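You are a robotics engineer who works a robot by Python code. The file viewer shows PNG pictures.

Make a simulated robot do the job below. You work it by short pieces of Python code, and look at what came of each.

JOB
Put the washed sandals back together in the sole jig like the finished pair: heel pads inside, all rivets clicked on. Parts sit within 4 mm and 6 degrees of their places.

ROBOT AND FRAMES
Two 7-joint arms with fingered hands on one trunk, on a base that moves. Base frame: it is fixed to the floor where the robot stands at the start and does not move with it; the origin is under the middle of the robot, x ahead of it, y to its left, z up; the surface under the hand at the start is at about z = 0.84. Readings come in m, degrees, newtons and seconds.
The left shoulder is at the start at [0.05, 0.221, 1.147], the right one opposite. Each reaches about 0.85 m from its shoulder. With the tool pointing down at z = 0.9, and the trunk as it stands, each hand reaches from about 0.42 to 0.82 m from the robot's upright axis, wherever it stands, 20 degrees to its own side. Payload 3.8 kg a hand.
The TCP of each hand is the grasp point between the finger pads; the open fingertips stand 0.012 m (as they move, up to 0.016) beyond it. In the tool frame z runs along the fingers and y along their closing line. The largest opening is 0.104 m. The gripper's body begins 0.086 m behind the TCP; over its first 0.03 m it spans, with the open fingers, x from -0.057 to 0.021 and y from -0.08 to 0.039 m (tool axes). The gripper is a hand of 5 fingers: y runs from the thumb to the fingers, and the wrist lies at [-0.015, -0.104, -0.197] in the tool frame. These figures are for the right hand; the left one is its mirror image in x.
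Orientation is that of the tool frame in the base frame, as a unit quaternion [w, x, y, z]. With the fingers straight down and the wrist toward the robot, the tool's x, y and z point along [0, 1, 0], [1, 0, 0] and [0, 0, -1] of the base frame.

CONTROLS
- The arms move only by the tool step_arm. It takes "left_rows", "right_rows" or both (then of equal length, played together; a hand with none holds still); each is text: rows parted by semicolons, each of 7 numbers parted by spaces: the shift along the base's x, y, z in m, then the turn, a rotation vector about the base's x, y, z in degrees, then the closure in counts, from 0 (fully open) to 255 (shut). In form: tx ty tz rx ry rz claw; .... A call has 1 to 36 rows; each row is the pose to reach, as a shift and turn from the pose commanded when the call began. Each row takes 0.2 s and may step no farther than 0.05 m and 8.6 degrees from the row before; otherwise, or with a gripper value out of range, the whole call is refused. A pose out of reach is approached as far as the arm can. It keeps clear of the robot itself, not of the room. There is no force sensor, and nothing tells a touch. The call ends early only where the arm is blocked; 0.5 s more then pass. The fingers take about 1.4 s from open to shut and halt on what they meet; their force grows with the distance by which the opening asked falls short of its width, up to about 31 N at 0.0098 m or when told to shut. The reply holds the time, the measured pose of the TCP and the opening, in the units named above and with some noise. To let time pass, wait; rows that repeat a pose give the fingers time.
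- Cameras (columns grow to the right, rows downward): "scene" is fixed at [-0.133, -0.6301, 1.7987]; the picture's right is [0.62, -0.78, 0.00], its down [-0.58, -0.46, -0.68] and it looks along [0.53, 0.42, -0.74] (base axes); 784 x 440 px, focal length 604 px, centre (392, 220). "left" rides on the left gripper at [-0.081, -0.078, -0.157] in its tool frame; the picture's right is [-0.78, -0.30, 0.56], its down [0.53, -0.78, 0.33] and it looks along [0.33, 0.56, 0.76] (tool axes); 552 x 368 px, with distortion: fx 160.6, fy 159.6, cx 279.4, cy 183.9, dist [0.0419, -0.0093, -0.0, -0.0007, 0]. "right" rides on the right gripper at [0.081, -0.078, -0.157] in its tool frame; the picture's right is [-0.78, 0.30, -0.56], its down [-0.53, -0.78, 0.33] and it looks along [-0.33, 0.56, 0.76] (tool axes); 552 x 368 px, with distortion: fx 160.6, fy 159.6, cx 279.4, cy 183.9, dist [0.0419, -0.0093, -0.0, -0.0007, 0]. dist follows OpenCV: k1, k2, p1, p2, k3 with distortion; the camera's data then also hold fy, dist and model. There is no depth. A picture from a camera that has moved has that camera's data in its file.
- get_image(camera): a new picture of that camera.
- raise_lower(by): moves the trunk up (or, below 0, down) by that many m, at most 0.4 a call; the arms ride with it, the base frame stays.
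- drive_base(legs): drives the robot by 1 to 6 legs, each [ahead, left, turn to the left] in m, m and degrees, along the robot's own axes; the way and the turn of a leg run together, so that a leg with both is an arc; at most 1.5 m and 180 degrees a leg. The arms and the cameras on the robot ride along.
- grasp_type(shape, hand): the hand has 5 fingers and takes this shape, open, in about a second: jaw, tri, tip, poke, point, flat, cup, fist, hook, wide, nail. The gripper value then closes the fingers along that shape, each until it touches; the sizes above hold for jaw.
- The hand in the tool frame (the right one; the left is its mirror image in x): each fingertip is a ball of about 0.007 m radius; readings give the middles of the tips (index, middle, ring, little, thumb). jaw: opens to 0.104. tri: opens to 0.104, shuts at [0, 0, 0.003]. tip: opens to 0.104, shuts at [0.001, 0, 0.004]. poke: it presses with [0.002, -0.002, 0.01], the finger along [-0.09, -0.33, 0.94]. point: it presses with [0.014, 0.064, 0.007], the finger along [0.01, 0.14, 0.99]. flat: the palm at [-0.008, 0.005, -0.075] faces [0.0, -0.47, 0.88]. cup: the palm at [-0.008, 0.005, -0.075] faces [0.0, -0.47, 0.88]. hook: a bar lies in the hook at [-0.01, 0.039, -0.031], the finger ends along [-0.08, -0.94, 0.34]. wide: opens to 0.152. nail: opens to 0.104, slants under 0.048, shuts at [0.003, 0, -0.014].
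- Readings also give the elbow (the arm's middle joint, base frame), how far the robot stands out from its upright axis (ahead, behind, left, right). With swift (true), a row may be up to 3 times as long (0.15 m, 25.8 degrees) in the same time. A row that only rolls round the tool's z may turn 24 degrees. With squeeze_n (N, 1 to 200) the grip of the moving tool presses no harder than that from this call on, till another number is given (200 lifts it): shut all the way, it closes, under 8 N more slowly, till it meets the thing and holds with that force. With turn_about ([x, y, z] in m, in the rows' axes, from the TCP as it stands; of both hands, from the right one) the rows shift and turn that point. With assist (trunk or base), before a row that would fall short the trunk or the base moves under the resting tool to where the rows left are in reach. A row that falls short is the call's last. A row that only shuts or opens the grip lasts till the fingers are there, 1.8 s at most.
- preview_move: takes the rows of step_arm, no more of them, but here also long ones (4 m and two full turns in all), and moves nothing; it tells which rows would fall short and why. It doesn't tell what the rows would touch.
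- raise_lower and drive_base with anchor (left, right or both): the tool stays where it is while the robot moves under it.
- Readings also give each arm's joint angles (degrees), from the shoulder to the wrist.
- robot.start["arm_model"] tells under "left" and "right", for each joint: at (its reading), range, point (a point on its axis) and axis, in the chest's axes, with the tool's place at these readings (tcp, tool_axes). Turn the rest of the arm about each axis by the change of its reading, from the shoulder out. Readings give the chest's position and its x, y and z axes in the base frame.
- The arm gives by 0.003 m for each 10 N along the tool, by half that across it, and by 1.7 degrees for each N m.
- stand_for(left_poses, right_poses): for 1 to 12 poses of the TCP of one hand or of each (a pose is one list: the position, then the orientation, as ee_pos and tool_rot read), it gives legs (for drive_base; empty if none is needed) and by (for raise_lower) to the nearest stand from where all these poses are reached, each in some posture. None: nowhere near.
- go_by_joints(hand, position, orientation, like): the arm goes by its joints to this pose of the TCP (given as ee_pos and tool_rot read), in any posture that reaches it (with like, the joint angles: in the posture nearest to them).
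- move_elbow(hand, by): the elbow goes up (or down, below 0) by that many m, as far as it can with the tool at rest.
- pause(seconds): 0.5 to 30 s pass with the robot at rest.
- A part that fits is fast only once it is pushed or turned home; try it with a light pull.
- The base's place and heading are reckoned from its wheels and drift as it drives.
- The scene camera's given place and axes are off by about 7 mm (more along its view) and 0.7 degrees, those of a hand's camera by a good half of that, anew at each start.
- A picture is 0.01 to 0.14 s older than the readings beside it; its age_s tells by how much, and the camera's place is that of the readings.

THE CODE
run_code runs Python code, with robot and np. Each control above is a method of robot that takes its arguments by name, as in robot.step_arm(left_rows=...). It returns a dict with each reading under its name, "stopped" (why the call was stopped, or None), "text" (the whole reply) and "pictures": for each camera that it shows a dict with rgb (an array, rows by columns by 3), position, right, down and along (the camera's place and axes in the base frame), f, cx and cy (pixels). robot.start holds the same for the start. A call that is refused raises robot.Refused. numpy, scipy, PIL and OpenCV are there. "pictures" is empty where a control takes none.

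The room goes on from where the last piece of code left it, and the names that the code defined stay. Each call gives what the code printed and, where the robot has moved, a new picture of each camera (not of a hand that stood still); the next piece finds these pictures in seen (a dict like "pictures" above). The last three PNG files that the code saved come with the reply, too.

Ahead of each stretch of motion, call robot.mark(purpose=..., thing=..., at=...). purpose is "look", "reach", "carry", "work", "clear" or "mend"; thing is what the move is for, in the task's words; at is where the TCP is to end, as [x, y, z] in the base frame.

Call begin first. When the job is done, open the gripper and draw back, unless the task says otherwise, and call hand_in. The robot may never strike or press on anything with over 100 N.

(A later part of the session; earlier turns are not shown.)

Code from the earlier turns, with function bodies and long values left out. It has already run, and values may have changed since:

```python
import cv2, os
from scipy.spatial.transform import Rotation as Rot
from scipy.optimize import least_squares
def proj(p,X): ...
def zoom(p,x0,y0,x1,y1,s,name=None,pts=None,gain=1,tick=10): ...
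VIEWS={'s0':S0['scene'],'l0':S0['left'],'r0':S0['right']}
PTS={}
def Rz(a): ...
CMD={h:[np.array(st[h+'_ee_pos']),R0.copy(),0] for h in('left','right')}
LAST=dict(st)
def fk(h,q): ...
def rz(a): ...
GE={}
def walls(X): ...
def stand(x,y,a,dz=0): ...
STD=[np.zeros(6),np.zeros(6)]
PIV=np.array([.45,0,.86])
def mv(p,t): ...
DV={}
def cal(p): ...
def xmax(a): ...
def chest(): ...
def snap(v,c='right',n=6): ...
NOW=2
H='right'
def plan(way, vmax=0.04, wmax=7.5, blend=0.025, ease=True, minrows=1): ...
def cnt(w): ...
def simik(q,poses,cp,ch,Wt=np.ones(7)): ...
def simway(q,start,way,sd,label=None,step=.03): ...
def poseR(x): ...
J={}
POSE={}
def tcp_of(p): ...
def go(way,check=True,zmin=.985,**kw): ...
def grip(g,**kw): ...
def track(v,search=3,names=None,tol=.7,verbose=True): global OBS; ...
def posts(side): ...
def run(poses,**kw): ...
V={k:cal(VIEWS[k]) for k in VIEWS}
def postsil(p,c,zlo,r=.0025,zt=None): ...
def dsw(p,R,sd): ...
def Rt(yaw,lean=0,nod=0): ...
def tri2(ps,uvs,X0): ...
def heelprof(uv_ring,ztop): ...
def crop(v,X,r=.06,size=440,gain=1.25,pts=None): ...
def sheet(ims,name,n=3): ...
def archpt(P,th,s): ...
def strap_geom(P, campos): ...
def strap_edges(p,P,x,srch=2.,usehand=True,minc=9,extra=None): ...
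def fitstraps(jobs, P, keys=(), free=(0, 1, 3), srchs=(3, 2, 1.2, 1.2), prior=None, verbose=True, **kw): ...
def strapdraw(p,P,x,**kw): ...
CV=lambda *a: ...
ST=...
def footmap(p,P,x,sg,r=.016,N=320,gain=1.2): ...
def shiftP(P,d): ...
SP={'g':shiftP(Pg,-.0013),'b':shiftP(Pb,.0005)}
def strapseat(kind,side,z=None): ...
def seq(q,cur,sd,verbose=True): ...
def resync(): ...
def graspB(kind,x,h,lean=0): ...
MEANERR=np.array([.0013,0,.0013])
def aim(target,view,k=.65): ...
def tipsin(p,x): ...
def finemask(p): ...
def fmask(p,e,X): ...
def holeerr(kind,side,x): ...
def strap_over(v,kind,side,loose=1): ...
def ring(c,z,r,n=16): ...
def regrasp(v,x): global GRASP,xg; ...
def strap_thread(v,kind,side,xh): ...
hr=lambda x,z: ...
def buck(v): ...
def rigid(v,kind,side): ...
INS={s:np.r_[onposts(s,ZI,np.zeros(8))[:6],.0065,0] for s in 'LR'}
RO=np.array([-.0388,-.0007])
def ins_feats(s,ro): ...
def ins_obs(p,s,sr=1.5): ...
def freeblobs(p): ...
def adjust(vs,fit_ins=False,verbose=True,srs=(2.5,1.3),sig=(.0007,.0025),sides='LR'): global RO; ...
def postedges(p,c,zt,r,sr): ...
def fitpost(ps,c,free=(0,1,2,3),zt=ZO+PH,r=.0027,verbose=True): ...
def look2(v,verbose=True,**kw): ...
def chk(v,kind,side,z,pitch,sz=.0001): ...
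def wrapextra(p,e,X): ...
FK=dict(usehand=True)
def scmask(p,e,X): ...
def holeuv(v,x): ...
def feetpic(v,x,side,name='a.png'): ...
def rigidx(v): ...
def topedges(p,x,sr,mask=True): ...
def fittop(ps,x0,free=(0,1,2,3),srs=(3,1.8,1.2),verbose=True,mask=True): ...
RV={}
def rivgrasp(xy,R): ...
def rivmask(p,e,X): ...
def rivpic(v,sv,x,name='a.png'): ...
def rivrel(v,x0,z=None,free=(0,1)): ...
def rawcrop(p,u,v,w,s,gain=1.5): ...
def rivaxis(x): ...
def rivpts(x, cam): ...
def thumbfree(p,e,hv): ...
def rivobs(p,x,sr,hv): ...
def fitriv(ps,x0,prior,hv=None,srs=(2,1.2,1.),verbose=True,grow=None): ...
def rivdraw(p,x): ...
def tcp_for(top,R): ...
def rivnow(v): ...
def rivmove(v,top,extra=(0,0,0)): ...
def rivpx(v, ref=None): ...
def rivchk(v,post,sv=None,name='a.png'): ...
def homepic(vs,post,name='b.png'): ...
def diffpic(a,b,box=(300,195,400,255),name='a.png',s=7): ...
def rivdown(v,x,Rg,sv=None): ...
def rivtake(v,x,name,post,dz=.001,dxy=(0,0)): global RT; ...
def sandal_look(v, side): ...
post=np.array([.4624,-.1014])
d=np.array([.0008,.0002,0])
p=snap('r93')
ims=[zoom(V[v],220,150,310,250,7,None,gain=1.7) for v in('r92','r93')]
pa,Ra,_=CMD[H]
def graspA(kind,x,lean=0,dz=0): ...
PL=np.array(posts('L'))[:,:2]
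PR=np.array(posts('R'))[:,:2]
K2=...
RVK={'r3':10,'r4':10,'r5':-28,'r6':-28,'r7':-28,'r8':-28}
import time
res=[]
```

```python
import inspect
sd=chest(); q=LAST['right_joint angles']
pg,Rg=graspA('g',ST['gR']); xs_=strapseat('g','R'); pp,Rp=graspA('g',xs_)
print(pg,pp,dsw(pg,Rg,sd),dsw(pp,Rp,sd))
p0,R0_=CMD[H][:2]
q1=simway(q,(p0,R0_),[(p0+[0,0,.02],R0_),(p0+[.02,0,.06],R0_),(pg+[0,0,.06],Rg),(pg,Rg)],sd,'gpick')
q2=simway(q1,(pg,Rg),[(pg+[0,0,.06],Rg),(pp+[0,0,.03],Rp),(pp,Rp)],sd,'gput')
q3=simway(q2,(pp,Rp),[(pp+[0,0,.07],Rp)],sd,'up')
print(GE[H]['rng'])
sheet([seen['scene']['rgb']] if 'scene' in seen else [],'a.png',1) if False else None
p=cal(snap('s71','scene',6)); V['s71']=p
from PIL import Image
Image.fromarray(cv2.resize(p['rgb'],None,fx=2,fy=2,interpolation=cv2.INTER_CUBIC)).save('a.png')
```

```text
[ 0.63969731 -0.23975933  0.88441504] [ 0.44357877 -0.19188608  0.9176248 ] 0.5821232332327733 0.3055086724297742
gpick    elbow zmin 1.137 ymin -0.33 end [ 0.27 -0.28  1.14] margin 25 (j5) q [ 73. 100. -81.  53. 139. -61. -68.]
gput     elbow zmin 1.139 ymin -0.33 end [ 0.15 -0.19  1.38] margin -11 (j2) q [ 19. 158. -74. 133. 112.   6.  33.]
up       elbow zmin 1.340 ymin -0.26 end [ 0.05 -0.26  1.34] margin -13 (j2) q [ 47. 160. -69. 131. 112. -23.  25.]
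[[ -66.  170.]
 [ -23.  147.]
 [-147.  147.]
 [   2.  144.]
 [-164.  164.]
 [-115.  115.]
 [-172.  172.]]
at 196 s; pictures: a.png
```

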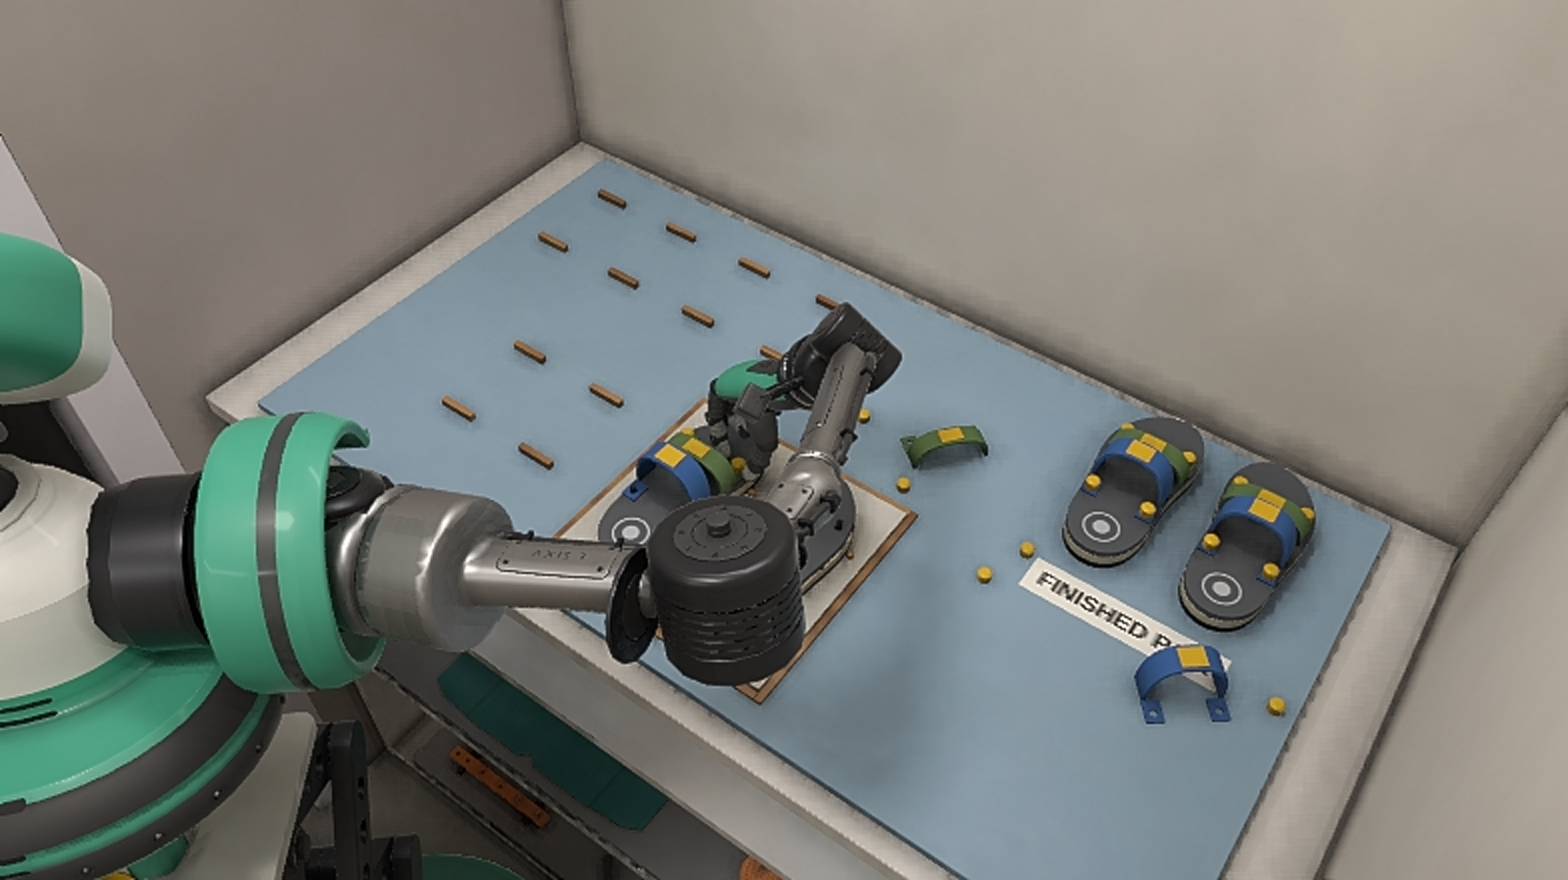

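```python
def simfull(q,start,way,sd,step=.03):
    keep=CMD[H]; CMD[H]=[np.array(start[0]),start[1],0]; ps=plan([(w[0],w[1],0) for w in way],vmax=step); CMD[H]=keep
    Q=simik(q,ps,*sd); return Q,ps
def qstats(Q,ps,sd):
    g=GE[H]['rng']; cp,ch=sd; F=[fk(H,a)[2] for a in Q]
    E=np.array([cp+ch@f[3] for f in F]); W=np.array([cp+ch@f[5] for f in F]); m=np.minimum(Q-g[:,0],g[:,1]-Q).min(0)
    d=[dsw(p,R,sd) for p,R,_ in ps]
    return dict(m=m.min(),j=m.argmin()+1,ez=E[:,2].min(),ew=min(walls(e) for e in E),ww=min(walls(e) for e in W),dmax=max(d),dmin=min(d),q=Q[-1].round(0))
def anchored(q,pose,a,b,n=12):
    out=[]
    for t in np.linspace(0,1,n)[1:]:
        s=stand(*(np.array(a)*(1-t)+np.array(b)*t)); q=simik(q,[(pose[0],pose[1],0)],*s)[-1]; out.append((q,s))
    return out
PR=np.array(posts('R')); PL=np.array(posts('L'))
def rivjob(n,post,ypick,yput,lean):
    Ra=Rt(ypick,lean); Rb=Rt(yput,lean); a=rivgrasp(RV[n],Ra); b=np.r_[post[:2],.9]
    return [(n+'pick',[(np.r_[a[:2],.96],Ra),(a,Ra)]),(n+'put',[(np.r_[a[:2],.96],Ra),(np.r_[b[:2],.96],Rb),(b,Rb)]),(n+'up',[(np.r_[b[:2],.96],Rb)])]
def jobs(ry={}):
    pg,Rg=graspA('g',ST['gR']); pp,Rp=graspA('g',strapseat('g','R')); pb,Rb=graspA('b',ST['bR']); pq,Rq=graspA('b',strapseat('b','R'))
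    L=[('gpick',[(pg+[0,0,.07],Rg),(pg,Rg)]),('gput',[(pg+[0,0,.07],Rg),(pp+[0,0,.04],Rp),(pp,Rp)]),('gup',[(pp+[0,0,.05],Rp)]),
       ('bpick',[(pb+[0,0,.06],Rb),(pb,Rb)]),('bput',[(pb+[0,0,.07],Rb),(pq+[0,0,.04],Rq),(pq,Rq)]),('bup',[(pq+[0,0,.04],Rq)])]
    L+=rivjob('r3',PR[0],60,100,10)+rivjob('r4',PR[1],60,82,10)+rivjob('r5',PL[2],60,85,-25)+rivjob('r6',PL[3],60,100,-30)+rivjob('r7',PR[2],60,88,-25)+rivjob('r8',PR[3],10,103,-30)
    return L
S1=(-.1215,.0467,45.3,-.02)
def evalstand(S,verbose=True):
    p0,R0_=CMD[H][:2]; Q,ps=simfull(LAST['right_joint angles'],(p0,R0_),[(p0+[0,0,.02],R0_),(np.array([.56,-.19,.98]),Rt(60))],stand(*S1)); cur=ps[-1][:2]
    A=anchored(Q[-1],cur,S1,S); q=A[-1][0]; sd=stand(*S); rows=[]
    if verbose: print('anch',q.round(0))
    for name,way in jobs():
        Q,ps=simfull(q,cur,way,sd); st=qstats(Q,ps,sd); q=Q[-1]; cur=way[-1]; rows.append(st)
        if verbose and 'up' not in name: print(f"{name:7s} m {st['m']:.0f}(j{st['j']}) ez {st['ez']:.2f} ew {st['ew']:.2f} ww {st['ww']:.2f} d {st['dmin']:.2f}-{st['dmax']:.2f} q {st['q']}")
    return min(r['m'] for r in rows),min(r['ez'] for r in rows),min(r['ew'] for r in rows),min(r['ww'] for r in rows),min(r['dmin'] for r in rows),max(r['dmax'] for r in rows)
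for S in [(-.02,-.2,0,-.02),(-.02,-.12,0,-.02),(-.08,-.2,15,-.02),(-.08,-.12,15,-.02),(-.14,-.2,30,-.02),(-.11,-.14,30,-.02),(-.06,-.06,0,-.02),(-.06,-.12,0,-.02),(-.06,-.05,-15,-.02)]:
    print(S,np.round(evalstand(S,False),2))
evalstand((-.08,-.12,15,-.02))
```

```text
(-0.02, -0.2, 0, -0.02) [7.55 1.01 0.02 0.08 0.29 0.62]
(-0.02, -0.12, 0, -0.02) [5.19 1.01 0.09 0.08 0.28 0.6 ]
(-0.08, -0.2, 15, -0.02) [8.21 1.   0.04 0.08 0.29 0.62]
(-0.08, -0.12, 15, -0.02) [5.43 1.01 0.12 0.08 0.28 0.6 ]
(-0.14, -0.2, 30, -0.02) [9.54 1.   0.09 0.08 0.3  0.62]
(-0.11, -0.14, 30, -0.02) [1.38 1.01 0.14 0.08 0.26 0.58]
(-0.06, -0.06, 0, -0.02) [-1.36  1.01  0.16  0.08  0.31  0.63]
(-0.06, -0.12, 0, -0.02) [-50.93   1.02   0.1    0.08   0.32   0.64]
(-0.06, -0.05, -15, -0.02) [-4.22406e+03  8.40000e-01  1.60000e-01 -5.00000e-02  3.70000e-01
  6.90000e-01]
anch [ 79.  53. -53.  87.  87. -74. -17.]
gpick   m 41(j6) ez 1.05 ew 0.24 ww 0.38 d 0.50-0.56 q [ 75.  46. -55.  65.  85. -64. -29.]
gput    m 15(j4) ez 1.06 ew 0.20 ww 0.38 d 0.32-0.56 q [ 71.  63. -62. 129.  46. -88.  71.]
bpick   m 16(j4) ez 1.08 ew 0.12 ww 0.08 d 0.33-0.54 q [ 67.  88. -61.  71. 119. -62. -53.]
bput    m 8(j4) ez 1.07 ew 0.12 ww 0.08 d 0.29-0.54 q [ 69.  65. -57. 136.  49. -93.  74.]
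r3pick  m 11(j4) ez 1.05 ew 0.20 ww 0.48 d 0.31-0.60 q [ 79.  24. -53.  43.  86. -68. -35.]
r3put   m 22(j6) ez 1.03 ew 0.27 ww 0.46 d 0.50-0.60 q [ 68.  45. -49.  83. 101. -89. -50.]
r4pick  m 22(j6) ez 1.04 ew 0.28 ww 0.45 d 0.51-0.59 q [ 77.  30. -52.  49.  87. -70. -35.]
r4put   m 30(j6) ez 1.04 ew 0.20 ww 0.38 d 0.47-0.59 q [ 60.  60. -44.  93. 103. -79. -40.]
r5pick  m 32(j6) ez 1.03 ew 0.20 ww 0.38 d 0.43-0.47 q [ 58.  61. -53. 103.  55. -53. -14.]
r5put   m 14(j4) ez 1.01 ew 0.20 ww 0.43 d 0.32-0.43 q [ 63.  46. -61. 129.  47. -69.  -3.]
r6pick  m 14(j4) ez 1.03 ew 0.15 ww 0.29 d 0.32-0.44 q [ 51.  80. -51. 101.  72. -38. -32.]
r6put   m 9(j4) ez 1.04 ew 0.14 ww 0.29 d 0.29-0.44 q [ 56.  64. -54. 134.  63. -54. -29.]
r7pick  m 9(j4) ez 1.06 ew 0.13 ww 0.30 d 0.29-0.40 q [ 49.  87. -52. 111.  75. -37. -25.]
r7put   m 5(j4) ez 1.08 ew 0.13 ww 0.30 d 0.28-0.40 q [ 52.  78. -50. 138.  68. -50. -21.]
r8pick  m 5(j4) ez 1.10 ew 0.12 ww 0.15 d 0.28-0.50 q [ 47.  90. -52.  85.  54. -41.  11.]
r8put   m 8(j4) ez 1.12 ew 0.12 ww 0.15 d 0.29-0.49 q [ 56.  95. -58. 135. 101. -35. -67.]
at 196 s; pictures: none, as the robot has not moved
```

```python
for S in [(-.09,-.12,15,-.02),(-.09,-.14,15,-.02),(-.1,-.13,20,-.02),(-.11,-.14,22,-.02),(-.085,-.13,15,0),(-.1,-.13,20,0.0)]:
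    print(S,np.round(evalstand(S,False),3))
best=[]
for v,p in VIEWS.items():
    if p['name']=='scene': continue
    X=np.array([-.05,-.45,0.]); d=X-p['position']; c=(d@p['along'])/np.linalg.norm(d)
    best.append((round(float(c),2),v,p['position'].round(2).tolist()))
print(sorted(best)[-8:])
pl=robot.get_image(camera='left'); print(pl.keys())
q=pl['pictures']['left'] if 'pictures' in pl else pl
Image.fromarray(cv2.resize(q['rgb'],None,fx=2,fy=2)).save('a.png'); print(q['position'],q['along'])
v=sorted(best)[-1][1]; Image.fromarray(cv2.resize(VIEWS[v]['rgb'],None,fx=2,fy=2)).save('b.png')
```

```text
(-0.09, -0.12, 15, -0.02) [7.482 1.01  0.122 0.076 0.287 0.609]
(-0.09, -0.14, 15, -0.02) [8.151 1.007 0.103 0.076 0.29  0.613]
(-0.1, -0.13, 20, -0.02) [6.053 1.009 0.125 0.076 0.28  0.602]
(-0.11, -0.14, 22, -0.02) [6.976 1.009 0.121 0.076 0.284 0.607]
(-0.085, -0.13, 15, 0) [8.43  1.026 0.11  0.076 0.291 0.617]
(-0.1, -0.13, 20, 0.0) [7.669 1.029 0.123 0.076 0.287 0.613]
[(0.59, 'r88u', [0.75, -0.04, 1.05]), (0.6, 'r87', [0.75, -0.04, 1.05]), (0.61, 'r33', [0.31, -0.3, 1.05]), (0.61, 'r34', [0.31, -0.3, 1.05]), (0.61, 'r35', [0.31, -0.3, 1.05]), (0.62, 'r0', [0.32, -0.2, 1.24]), (0.63, 'r37', [0.77, -0.06, 1.03]), (0.64, 'r36', [0.77, -0.07, 1.05])]
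dict_keys(['stopped', 'text', 'taken', 'pictures'])
[-0.1516  0.3007  0.7463] [-0.7958 -0.1106 -0.5954]
at 196 s; pictures: a.png, b.png
```

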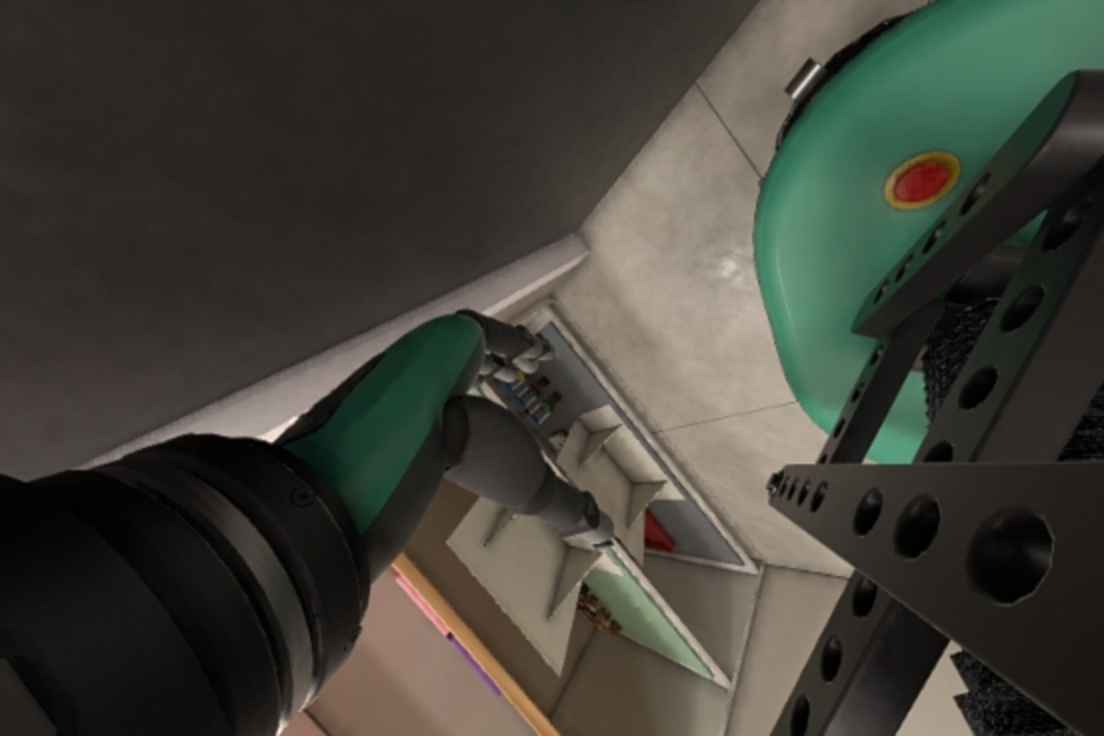

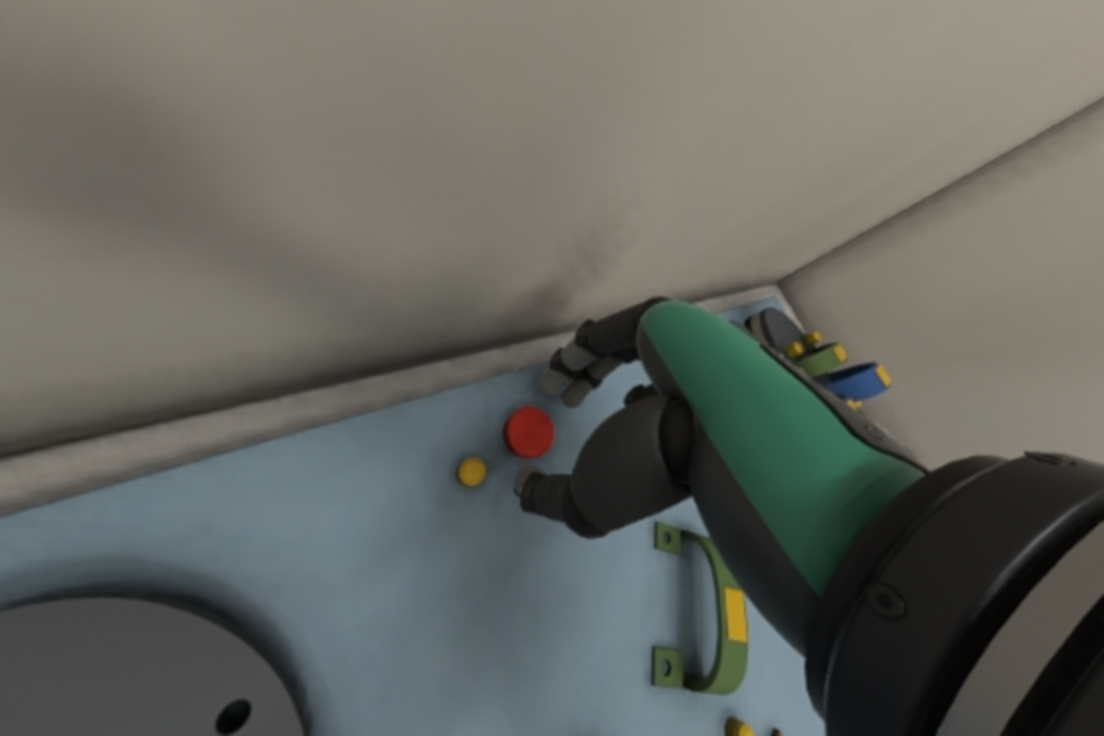

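```python
p0,R0_,g0=CMD[H]; pg,Rg=graspA('g',ST['gR']); hov=pg+[0,0,.075]
robot.mark(purpose='reach',thing='green strap of the right sandal',at=np.round(pg,3).tolist())
r=go([(p0+[0,0,.02],R0_,g0,.015),(p0+[.012,-.005,.055],R0_,g0,.03),(hov,Rg,cnt(.05))])
p=look2('r94'); V['s72']=cal(snap('s72','scene',10))
sheet([cv2.resize(p['rgb'],None,fx=2,fy=2)],'a.png',1)
sheet([zoom(V['s72'],280,190,420,290,8,None,gain=1.3)],'b.png',1)
```

```text
t 197.9 stop None pos [ 0.6396 -0.241   0.959 ] err [-0.1 -1.2 -0.4] rot [-0.07  0.15  0.08] w 0.0486 psi 95.3 elbow [0.2619, -0.2917, 1.1462] q [72.9, 102.1, -66.9, 53.2, 127.7, -70.8, -60.5]
r94 [21, 26] ['pL_T', 'pL_FR', 'pR_T', 'pR_FR', 'r3', 'r4', 'r5'] [-0.  -1.4  0.5 -0.6  0.6  1.2] tcp [ 0.6378 -0.2401  0.9588] fk [ 0.6396 -0.241   0.959 ]
med 0.112  [-0.0392  0.    ]
at 198 s; pictures: scene, right, a.png, b.png
```

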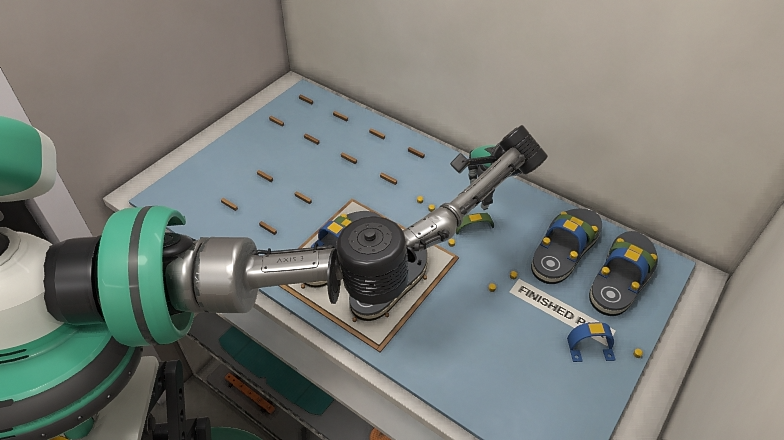

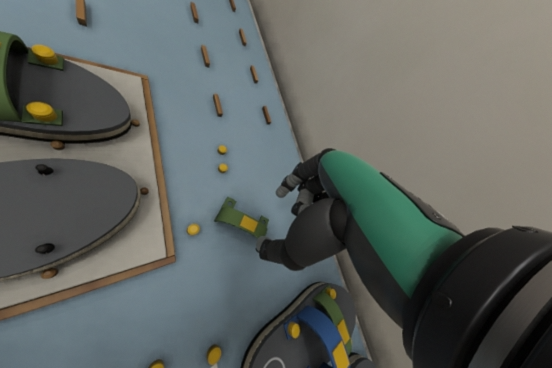

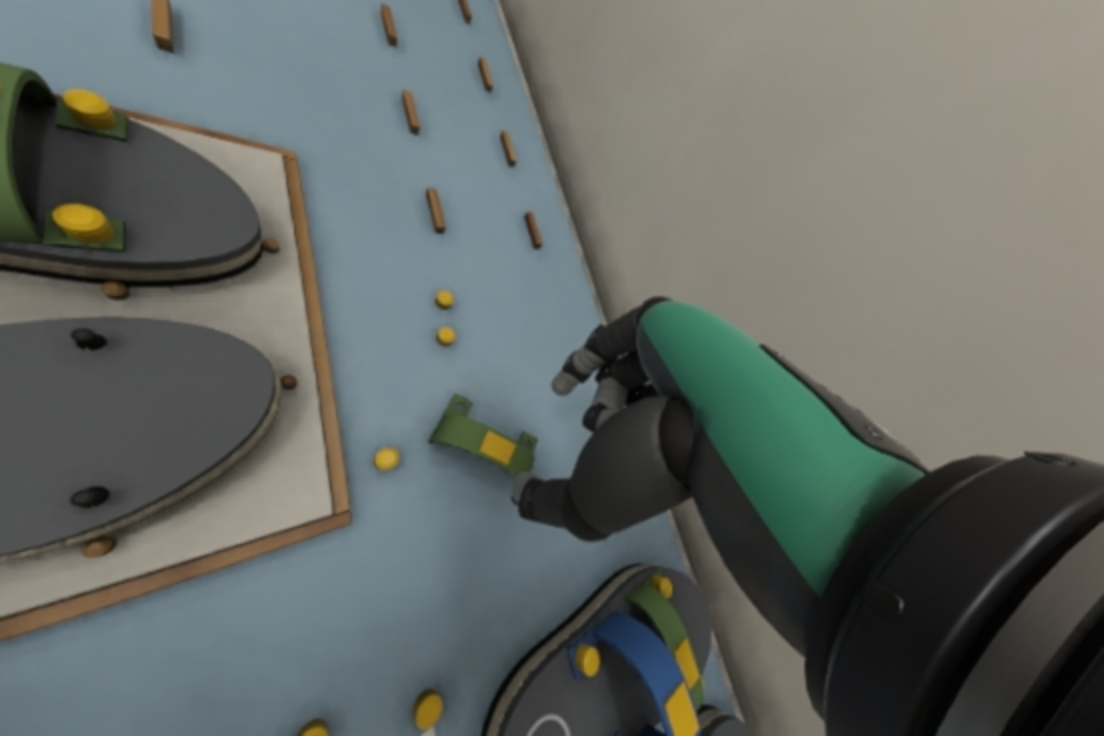

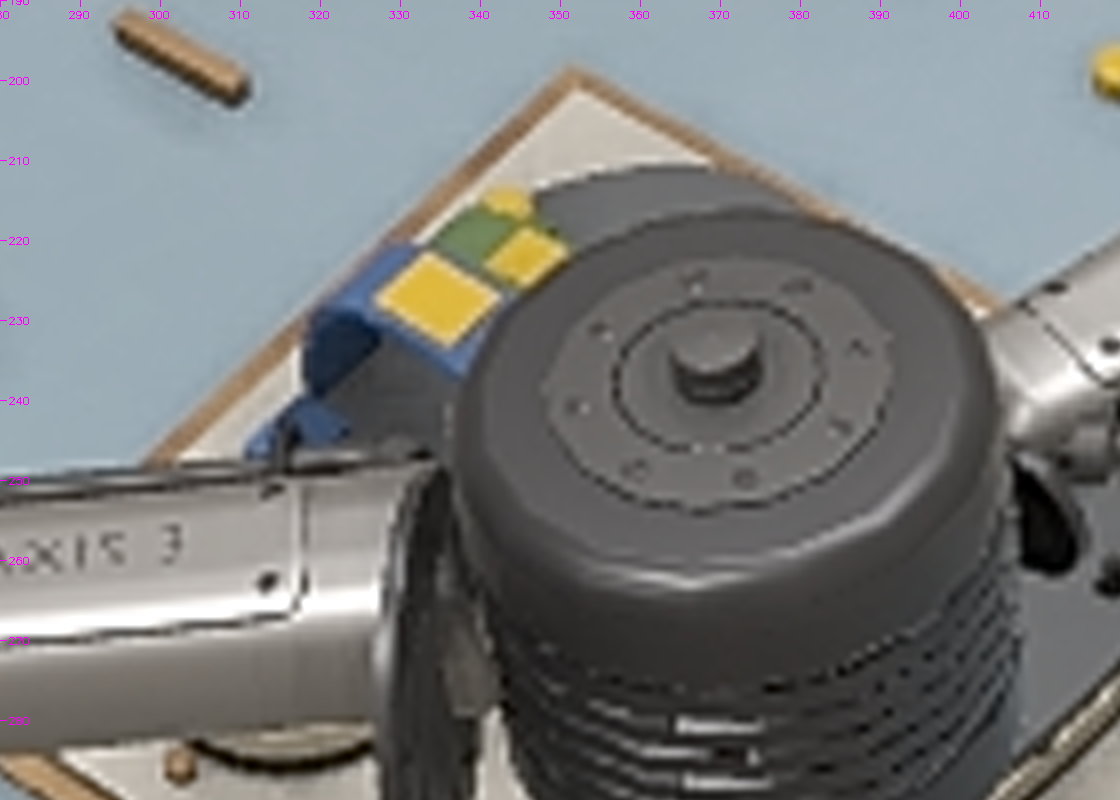

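```python
S2=(-.105,-.135,21.,-.02)
x,y,a=LAST['robot x, y, heading']; th=np.radians(S2[2]-a); d=(Rz(a).T@np.r_[S2[0]-x,S2[1]-y,0])[:2]
Vm=np.array([[np.sin(th),-(1-np.cos(th))],[1-np.cos(th),np.sin(th)]])/th; v=np.linalg.solve(Vm,d); print(v,np.degrees(th))
A=anchored(LAST['right_joint angles'],CMD[H][:2],S1,S2)
for q,s in A[::3]+[A[-1]]: print(q.round(0),(s[0]+s[1]@fk(H,q)[2][3]).round(2))
r=robot.drive_base(legs=[[float(v[0]),float(v[1]),float(np.degrees(th))]],anchor='right'); LAST=r; print(r['text'][:1500])
```

```text
[-0.08618955 -0.16236372] -24.299999999999997
[ 72. 101. -65.  59. 125. -68. -56.] [ 0.26 -0.32  1.15]
[ 73.  89. -58.  66. 112. -67. -43.] [ 0.26 -0.38  1.13]
[ 78.  74. -56.  68. 100. -69. -34.] [ 0.27 -0.42  1.1 ]
[ 84.  58. -59.  65.  92. -69. -28.] [ 0.29 -0.45  1.09]
[ 85.  53. -60.  63.  90. -69. -27.] [ 0.29 -0.45  1.09]
t: 202.6
left_ee_pos: [-0.1939, 0.1261, 0.6506]
left_tool_rot: [-0.336, 0.083, 0.894, -0.285]
left_grip_width: 0.1037
left_shape: jaw
left_fingertips: [[-0.0062, 0.0583, 0.0026], [0.0114, 0.0592, 0.0031], [0.028, 0.0605, 0.0006], [0.0427, 0.0564, -0.0189], [0.0002, -0.0594, 0.0014]]
left_joint angles: [-50.6, -2.3, 4.4, 134.4, -18.5, -101.1, 42.6]
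left_elbow: [-0.3495, -0.0017, 0.9547]
right_ee_pos: [0.6435, -0.2421, 0.9586]
right_tool_rot: [0.0, 0.32, 0.948, -0.003]
right_grip_width: 0.0488
right_shape: tip
right_fingertips: [[-0.0002, 0.0327, 0.0039], [-0.0088, -0.004, -0.0464], [-0.0248, -0.0074, -0.0549], [-0.0368, -0.0078, -0.0625], [0.0004, -0.0334, 0.0027]]
right_joint angles: [86.1, 51.6, -60.3, 60.4, 89.6, -69.5, -28.2]
right_elbow: [0.2873, -0.4478, 1.0943]
trunk travel left (down, up): [-0.207, 0.249]
robot x, y, heading: [-0.1041, -0.1317, 20.7]
stands out: [0.714, 0.367, 0.358, 0.497]
chest position: [-0.0878, -0.1282, 1.133]
chest axes: [[0.9214, 0.3527, -0.1634], [-0.3575, 0.9339, 0.0003], [0.1527, 0.0581, 0.9866]]
at 203 s; pictures: scene, right, left
```

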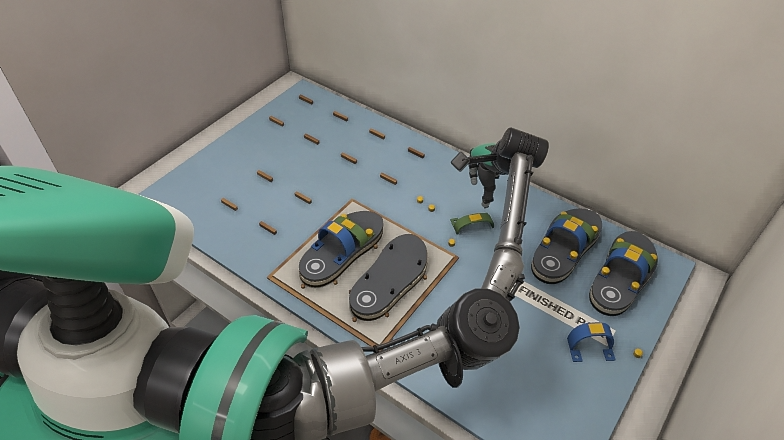

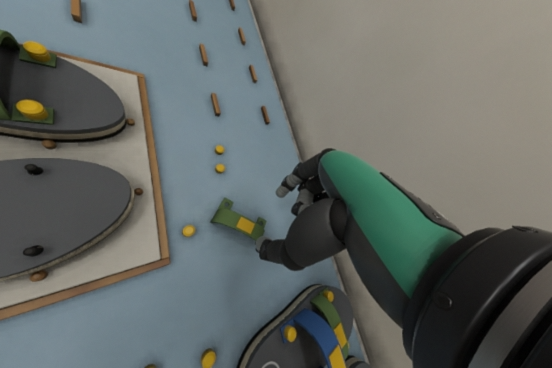

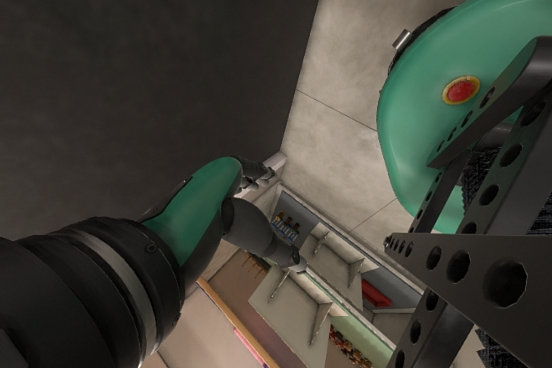

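```python
resync(); STD.append(np.zeros(6)); NOW+=1
snap('r95'); V['s73']=cal(snap('s73','scene',12))
p=track('r95',search=5); print(tcp_of(p)[0].round(4),VIEWS['r95']['tcp'])
adjust(['r95'],srs=(3,1.5,1.2),sig=(.005,.01))
for v in('r94','r95'):
    t,R=tcp_of(V[v]); print(v,((t-VIEWS[v]['tcp'])*1e3).round(1),Rot.from_matrix(R@VIEWS[v]['rot'].T).as_rotvec(degrees=True).round(2))
for v in [k for k in V if k.startswith('r') and k in DV and VIEWS[k]['stand']==2][-14:]:
    t,R=tcp_of(V[v]); print(v,VIEWS[v]['tcp'].round(2),((t-VIEWS[v]['tcp'])*1e3).round(1),Rot.from_matrix(R@VIEWS[v]['rot'].T).as_rotvec(degrees=True).round(2))
sheet([zoom(V['s73'],280,195,440,325,8,None,gain=1.3)],'b.png',1)
```

```text
r95 6 ['pL_T', 'pR_T', 'pR_FR', 'r3', 'r4', 'r5'] [-1.  -1.7 -0.4  3.2 -1.6 -2. ]
[ 0.6428 -0.2394  0.9582] [ 0.6435 -0.2421  0.9586]
r95 [20, 24] ['pL_T', 'pL_FR', 'pR_T', 'pR_FR', 'r3', 'r4', 'r5'] [-1.1 -3.5 -0.8 -1.  -0.6 -6.2] tcp [ 0.6427 -0.2386  0.959 ] fk [ 0.6435 -0.2421  0.9586]
med 0.119  [-0.0392  0.    ]
r94 [-1.8  0.9 -0.2] [-0.18  0.1  -0.02]
r95 [-0.8  3.5  0.4] [-0.3  -0.08  0.19]
r80 [ 0.46 -0.03  0.93] [-1.   1.1  0.3] [-0.14 -0.08  0.02]
r81 [ 0.46 -0.04  0.91] [-0.4  1.2 -0.7] [-0.15  0.05  0.11]
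r82 [ 0.46 -0.04  0.9 ] [ 0.2  0.7 -0.3] [-0.09  0.08 -0.02]
r83 [ 0.46 -0.03  0.9 ] [-0.5 -0.2 -0.6] [-0.05  0.02 -0.02]
r84 [ 0.46 -0.04  0.9 ] [-0.4  0.3  0.9] [ 0.02 -0.01 -0.19]
r85 [ 0.46 -0.03  0.9 ] [ 1.4 -2.1 -0.4] [-0.06  0.04 -0.23]
r86 [ 0.46 -0.04  0.9 ] [-0.  -0.4  1.1] [-0.01 -0.03 -0.25]
r87 [ 0.77 -0.13  0.88] [-1.9  1.4 -1.5] [ 0.05  0.04 -0.04]
r89 [ 0.48 -0.1   0.92] [-0.3  1.6 -0.4] [-0.09  0.02 -0.02]
r90 [ 0.46 -0.1   0.91] [-0.6  0.5  0.6] [ 0.01 -0.02 -0.03]
r91 [ 0.46 -0.1   0.91] [-0.7  0.3 -0.5] [-0.03 -0.04 -0.04]
r92 [ 0.46 -0.1   0.9 ] [ 0.4  0.3 -0.3] [-0.15  0.06 -0.29]
r93 [ 0.46 -0.1   0.91] [-1.1 -0.1  0.7] [-0.    0.16 -0.26]
r94 [ 0.64 -0.24  0.96] [-1.8  0.9 -0.2] [-0.18  0.1  -0.02]
at 203 s; pictures: b.png
```

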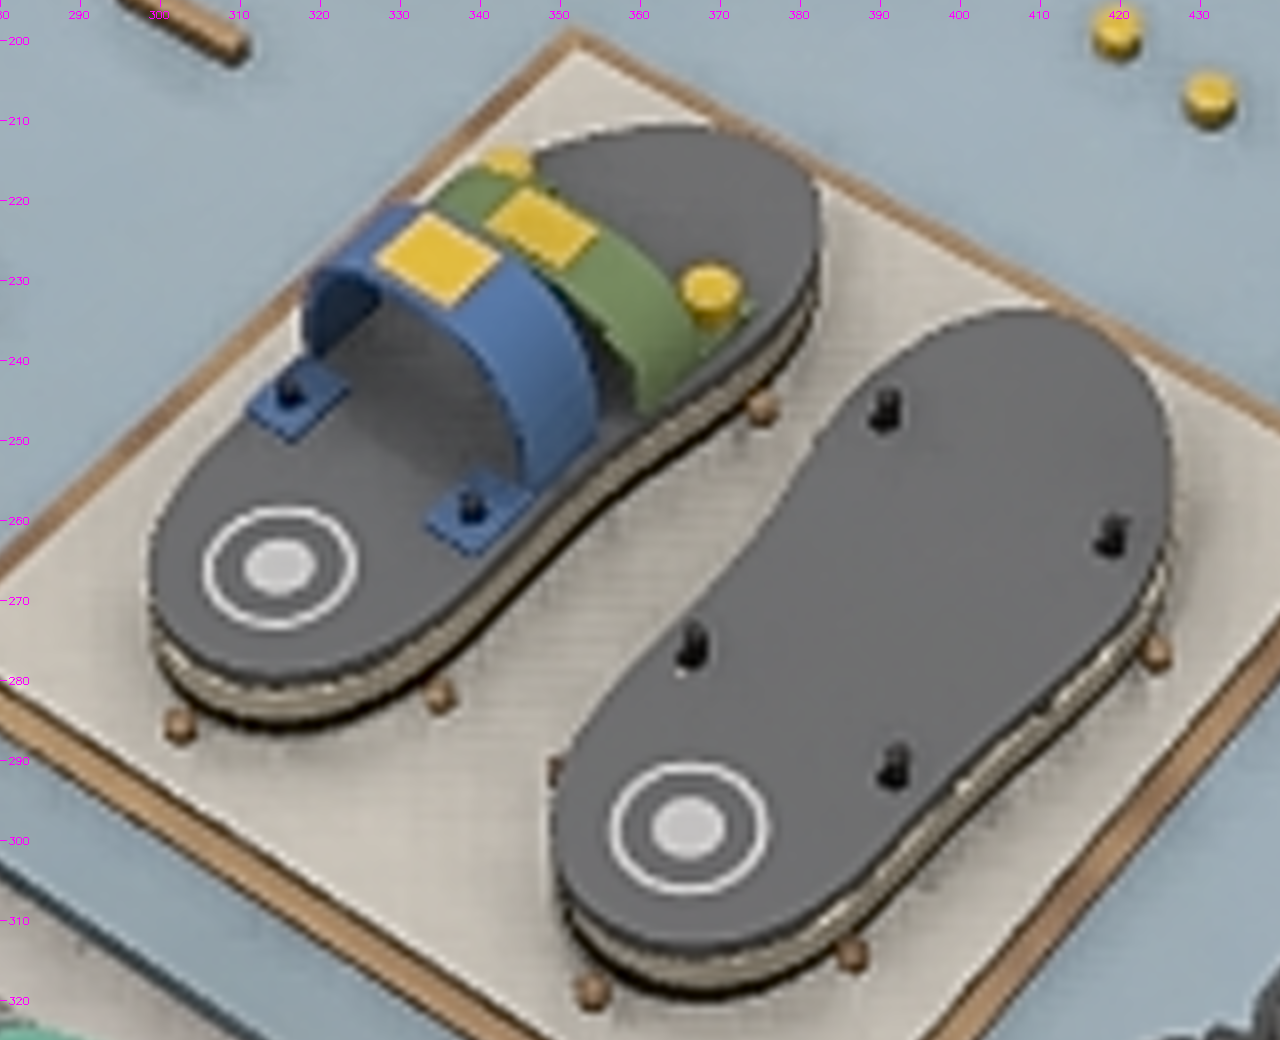

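```python
def fitins(ps,s,srs=(2,1.2,1.0)):
    keep=INS[s].copy()
    for sr in srs:
        E=[(p,)+ins_obs(p,s,sr) for p in ps]
        def f(z):
            x=keep.copy(); x[[0,1,3]]=z; W=ins_feats(s,RO)[0]@poseR(x).T+x[:3]
            return np.concatenate([((proj(p,W[i])-e)*n).sum(1)/.25 for p,i,e,n in E if len(i)]+[(z-keep[[0,1,3]])/[.005,.005,.05]])
        r=least_squares(f,INS[s][[0,1,3]],loss='soft_l1',x_scale=1e-3); INS[s][[0,1,3]]=r.x
    out=INS[s].copy(); INS[s]=keep
    return out,sum(len(e[1]) for e in E),np.median(np.abs(r.fun))*.25
sv=[k for k in VIEWS if VIEWS[k]['name']=='scene' and 'f32' in VIEWS[k]][-26:]
for k in sv:
    p=cal(VIEWS[k]); o=[]
    for s in 'LR':
        try:
            x,n,m=fitins([p],s); o.append(f"{s} {((x[:2]-INS[s][:2])*1e3).round(1)} {np.degrees(x[3]-INS[s][3]):.2f} n{n} m{m:.2f}")
        except Exception as e: o.append('--')
    print(k,o)
```

```text
s48 ['L [0.3 0.4] -0.07 n92 m0.13', 'R [ 1.4 -1.7] 2.23 n67 m0.43']
s49 ['L [0.9 0.6] -0.31 n88 m0.11', 'R [1.2 1.8] 0.17 n59 m0.40']
s50 ['L [1.2 0.2] -0.27 n141 m0.13', 'R [0.6 0.3] -0.20 n166 m0.13']
s51 ['L [1.2 0. ] -0.55 n123 m0.12', 'R [-0.3  1.1] -0.64 n69 m0.16']
s52 ['L [1.3 0.1] -0.79 n116 m0.14', 'R [0.6 0.3] -0.22 n167 m0.13']
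s53 ['L [1.3 0.7] 0.19 n114 m0.15', 'R [0.6 0.3] -0.22 n167 m0.13']
s54 ['L [ 1.3 -0.2] -1.06 n115 m0.14', 'R [0.6 0.3] -0.22 n167 m0.13']
s55 ['L [ 1.3 -0.7] -1.94 n122 m0.15', 'R [0.6 0.3] -0.22 n167 m0.13']
s56 ['L [ 2.1 -0.7] -0.66 n72 m0.31', 'R [-0.9  1.1] -1.10 n71 m0.33']
s57 ['L [ 1. -0.] -0.52 n56 m0.26', 'R [-0.1 -0.9] 0.56 n57 m0.19']
s58 ['L [0.3 0.6] -0.13 n55 m0.17', 'R [-0.3 -0.8] 0.37 n62 m0.27']
s59 ['L [0.7 0.6] -0.46 n60 m0.26', 'R [-0.1 -1.5] 0.90 n56 m0.17']
s60 ['L [0.5 0.5] -0.15 n60 m0.21', 'R [-0.3 -1.7] 0.79 n57 m0.28']
s61 ['L [0.7 0.8] -0.47 n58 m0.29', 'R [-0.1 -1.7] 0.92 n57 m0.25']
s62 ['L [1.3 1.4] 1.38 n57 m0.29', 'R [-0.2 -0.7] 0.46 n59 m0.19']
s63 ['L [1.1 1.9] 2.57 n111 m0.18', 'R [0.6 0.3] -0.21 n167 m0.13']
s64 ['L [1.2 0.7] 0.67 n109 m0.18', 'R [0.6 0.3] -0.21 n167 m0.13']
s65 ['L [0.9 0.5] 0.40 n95 m0.15', 'R [-1.2 -1.3] 0.19 n48 m0.46']
s66 ['L [1.  0.4] 0.19 n110 m0.14', 'R [-0.5 -2.1] 0.80 n37 m0.21']
s67 ['L [0.9 0.4] 0.30 n109 m0.14', 'R [-0.8 -2.5] 0.78 n37 m0.26']
s68 ['L [0.4 0.2] 0.57 n109 m0.15', 'R [-1.6 -1.2] -0.44 n41 m0.29']
s69 ['L [2.5 1.2] -1.01 n106 m0.22', 'R [ 0.5 -2.4] 1.39 n39 m0.22']
s70 ['L [ 1.  -0.5] 0.13 n107 m0.12', 'R [-2.  -0.6] -1.09 n35 m0.18']
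s71 ['L [ 1.  -0.5] 0.13 n107 m0.12', 'R [-2.  -0.6] -1.07 n35 m0.17']
s72 ['L [ 0.1 -0.5] 0.46 n67 m0.23', 'R [0.8 0.1] -0.46 n67 m0.37']
s73 ['L [ 1.  -0.5] 0.14 n125 m0.13', 'R [0.6 0.3] -0.19 n165 m0.13']
at 203 s; pictures: none, as the robot has not moved
```

```python
for D_,k in((INS,'L'),(POSE,'OL')):
    D_[k][:2]+=[.0004,-.0008]; D_[k][3]+=np.radians(.35)
def regauge(yaw,shift,piv):
    # old map -> new map: X' = Rz(yaw)(X-piv)+piv+shift
    Rg_=Rz(yaw); piv=np.r_[piv[:2],0]; shift=np.array(shift,float); f=lambda X:Rg_@(np.array(X[:3])-piv)+piv+shift
    for n in PTS: PTS[n]=f(PTS[n])
    for D_ in(POSE,J,INS,ST):
        for k in D_: D_[k][:3]=f(D_[k]); D_[k][3]+=np.radians(yaw)
    for k in RV: RV[k][:3]=f(RV[k])
    for k in range(NOW):
        t=STD[k]; R_=Rg_@Rot.from_rotvec(t[3:]).as_matrix(); STD[k]=np.r_[f(PIV+t[:3])-PIV,Rot.from_matrix(R_).as_rotvec()]
    t=np.r_[f(PIV)-PIV,0,0,np.radians(yaw)]
    for v in V: V[v]=mv(V[v],t)
regauge(-.2,[-.0002,-.0002,0],np.array([-.104,-.132]))
DV.pop('r95',None); adjust(['r95'],srs=(3,1.5,1.2)); V['s73']=cal(VIEWS['s73']); print(fitins([V['s73']],'R')[0][:4]-INS['R'][:4])
print(ST['gR'])
xs,_=fitstraps([([V['r94'],V['r95']],ST['gR'].copy())],SP['g'],free=(0,1,3),srchs=(3,2,1.2),**FK)
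xs2,_=fitstraps([([V['s73']],ST['gR'].copy())],SP['g'],free=(0,1,3),srchs=(2,1.2),usehand=False)
sheet([crop(V['r95'],ST['gR'][:3]+[-.01,-.015,.015],r=.055,size=700,gain=1.5,pts=strapdraw(V['r95'],SP['g'],xs[0],**FK)),crop(V['s73'],ST['gR'][:3]+[-.01,-.015,.015],r=.055,size=700,gain=1.5,pts=strapdraw(V['s73'],SP['g'],xs2[0],usehand=False))],'a.png',2)
for v in ['r50','r55','r60','r65','r70']:
    if v in VIEWS: print(v,(VIEWS[v]['tips']*1e3).round(1).tolist())
```

```text
r95 [20, 24] ['pL_T', 'pL_FR', 'pR_T', 'pR_FR', 'r3', 'r4', 'r5'] [-0.6 -0.6 -1.  -2.  -2.2 -1.5] tcp [ 0.6424 -0.2416  0.9583] fk [ 0.6435 -0.2421  0.9586]
med 0.154  [-0.0392  0.    ]
[ 0.00058676  0.00030629  0.         -0.00328522]
[ 0.65385035 -0.22474546  0.85079024  0.91424152  0.          0.        ]
strap [ 0.6541 -0.2244  0.8508] [52.6  0.   0. ] n [163, 172] sd [0.1 0.1 2.8]
med px 0.22 {}
strap [ 0.6545 -0.2242  0.8508] [52.2  0.   0. ] n [151] sd [0.1 0.2 4.9]
med px 0.14 {}
r50 [[9.0, 48.4, 6.2], [-9.6, 49.3, 4.4], [-23.8, -6.8, -63.8], [-35.8, -7.4, -69.2], [1.5, -47.3, 3.9]]
r55 [[9.4, 57.0, 2.2], [-9.3, 56.9, 3.7], [-25.2, -7.1, -55.1], [-37.4, -8.0, -61.7], [0.0, -58.5, 2.0]]
r60 [[8.0, 48.7, 5.8], [-8.8, 46.1, 4.6], [-24.5, -5.6, -66.5], [-37.2, -6.2, -70.5], [-1.1, -42.5, 2.2]]
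r65 [[8.3, 47.5, 6.3], [-7.7, 46.2, 4.6], [-24.5, -5.6, -66.5], [-37.2, -6.2, -70.5], [1.1, -43.9, 3.2]]
r70 [[9.6, 40.0, 4.2], [-9.5, 43.7, 4.2], [-24.6, -7.2, -55.2], [-35.7, -8.6, -62.2], [-0.7, -50.9, 2.9]]
at 203 s; pictures: a.png
```

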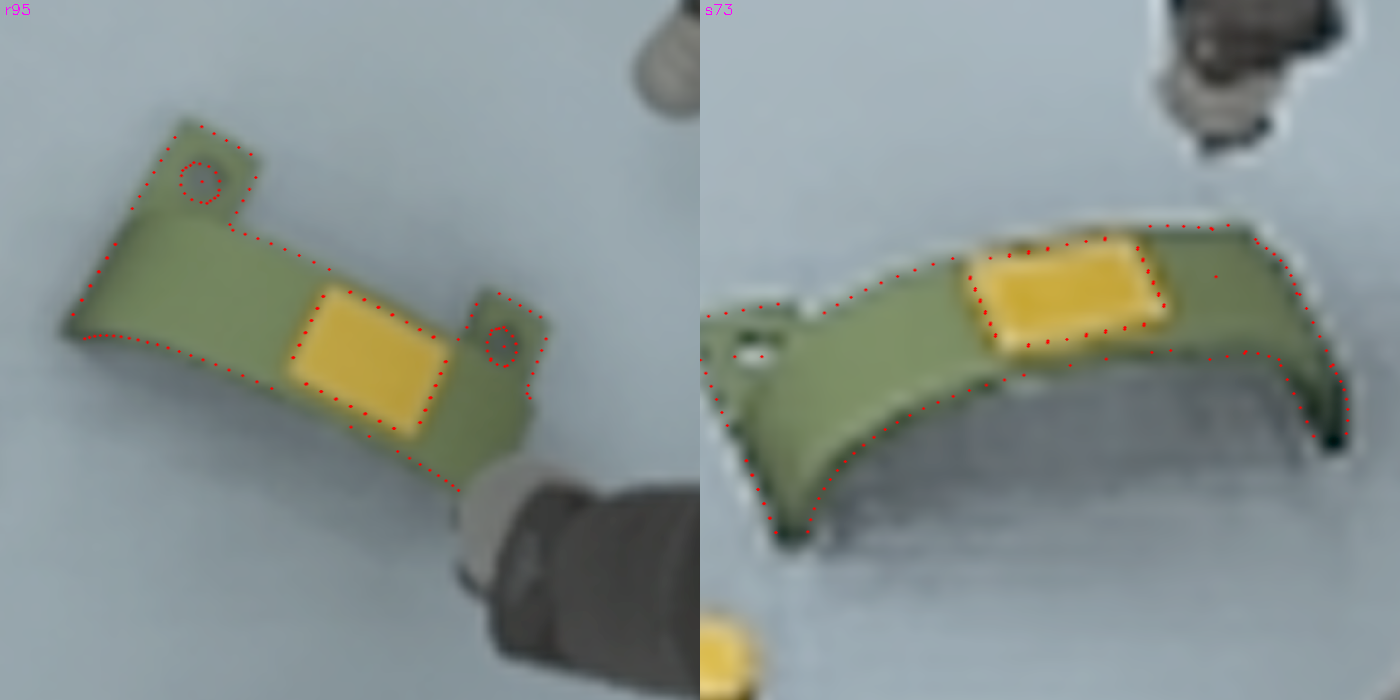

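```python
ST['gR']=xs[0][:6].copy(); KND='g'
pg,Rg=graspA('g',ST['gR'])
robot.mark(purpose='reach',thing='green strap of the right sandal',at=np.round(pg,3).tolist())
LAST=robot.grasp_type(shape='tri',hand='right'); CMD[H][2]=0
r=go([(pg+[0,0,.02]-MEANERR*.5,Rg,cnt(.036))],vmax=.012)
p=look2('r96'); print((p['tips']*1e3).round(1).tolist())
xs,_=fitstraps([([p],ST['gR'].copy())],SP['g'],free=(0,1,3),srchs=(2,1.2),**FK)
print((tipsin(p,xs[0])[[0,1,4]]*1e3).round(1).tolist())
sheet([crop(p,ST['gR'][:3]+[-.01,-.015,.025],r=.06,size=900,gain=1.5,pts=strapdraw(p,SP['g'],xs[0],**FK))],'a.png',1)
```

```text
t 205.3 stop None pos [ 0.6389 -0.2404  0.9051] err [0.1 1.9 1.3] rot [-0.33  0.11  0.09] w 0.0377 psi 71.8 elbow [0.2846, -0.4539, 1.0732] q [79.4, 52.7, -59.9, 62.8, 89.6, -63.7, -28.9]
r96 [21, 20] ['pL_T', 'pR_T', 'r3', 'r4', 'r5'] [-0.2 -0.8 -1.6 -5.7  0.5 -0.3] tcp [ 0.6366 -0.241   0.905 ] fk [ 0.6389 -0.2404  0.9051]
med 0.134  [-0.0392  0.    ]
[[7.8, 24.3, 3.9], [-9.0, 25.0, 3.3], [-24.8, -7.4, -54.9], [-36.8, -7.8, -62.5], [-0.2, -27.6, 2.5]]
strap [ 0.6542 -0.2247  0.8508] [52.  0.  0.] n [107] sd [0.1 0.1 3.8]
med px 0.18 {}
[[0.5, 11.8, 50.1], [1.3, -5.0, 50.8], [-51.3, 3.3, 52.0]]
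at 205 s; pictures: scene, right, a.png
```

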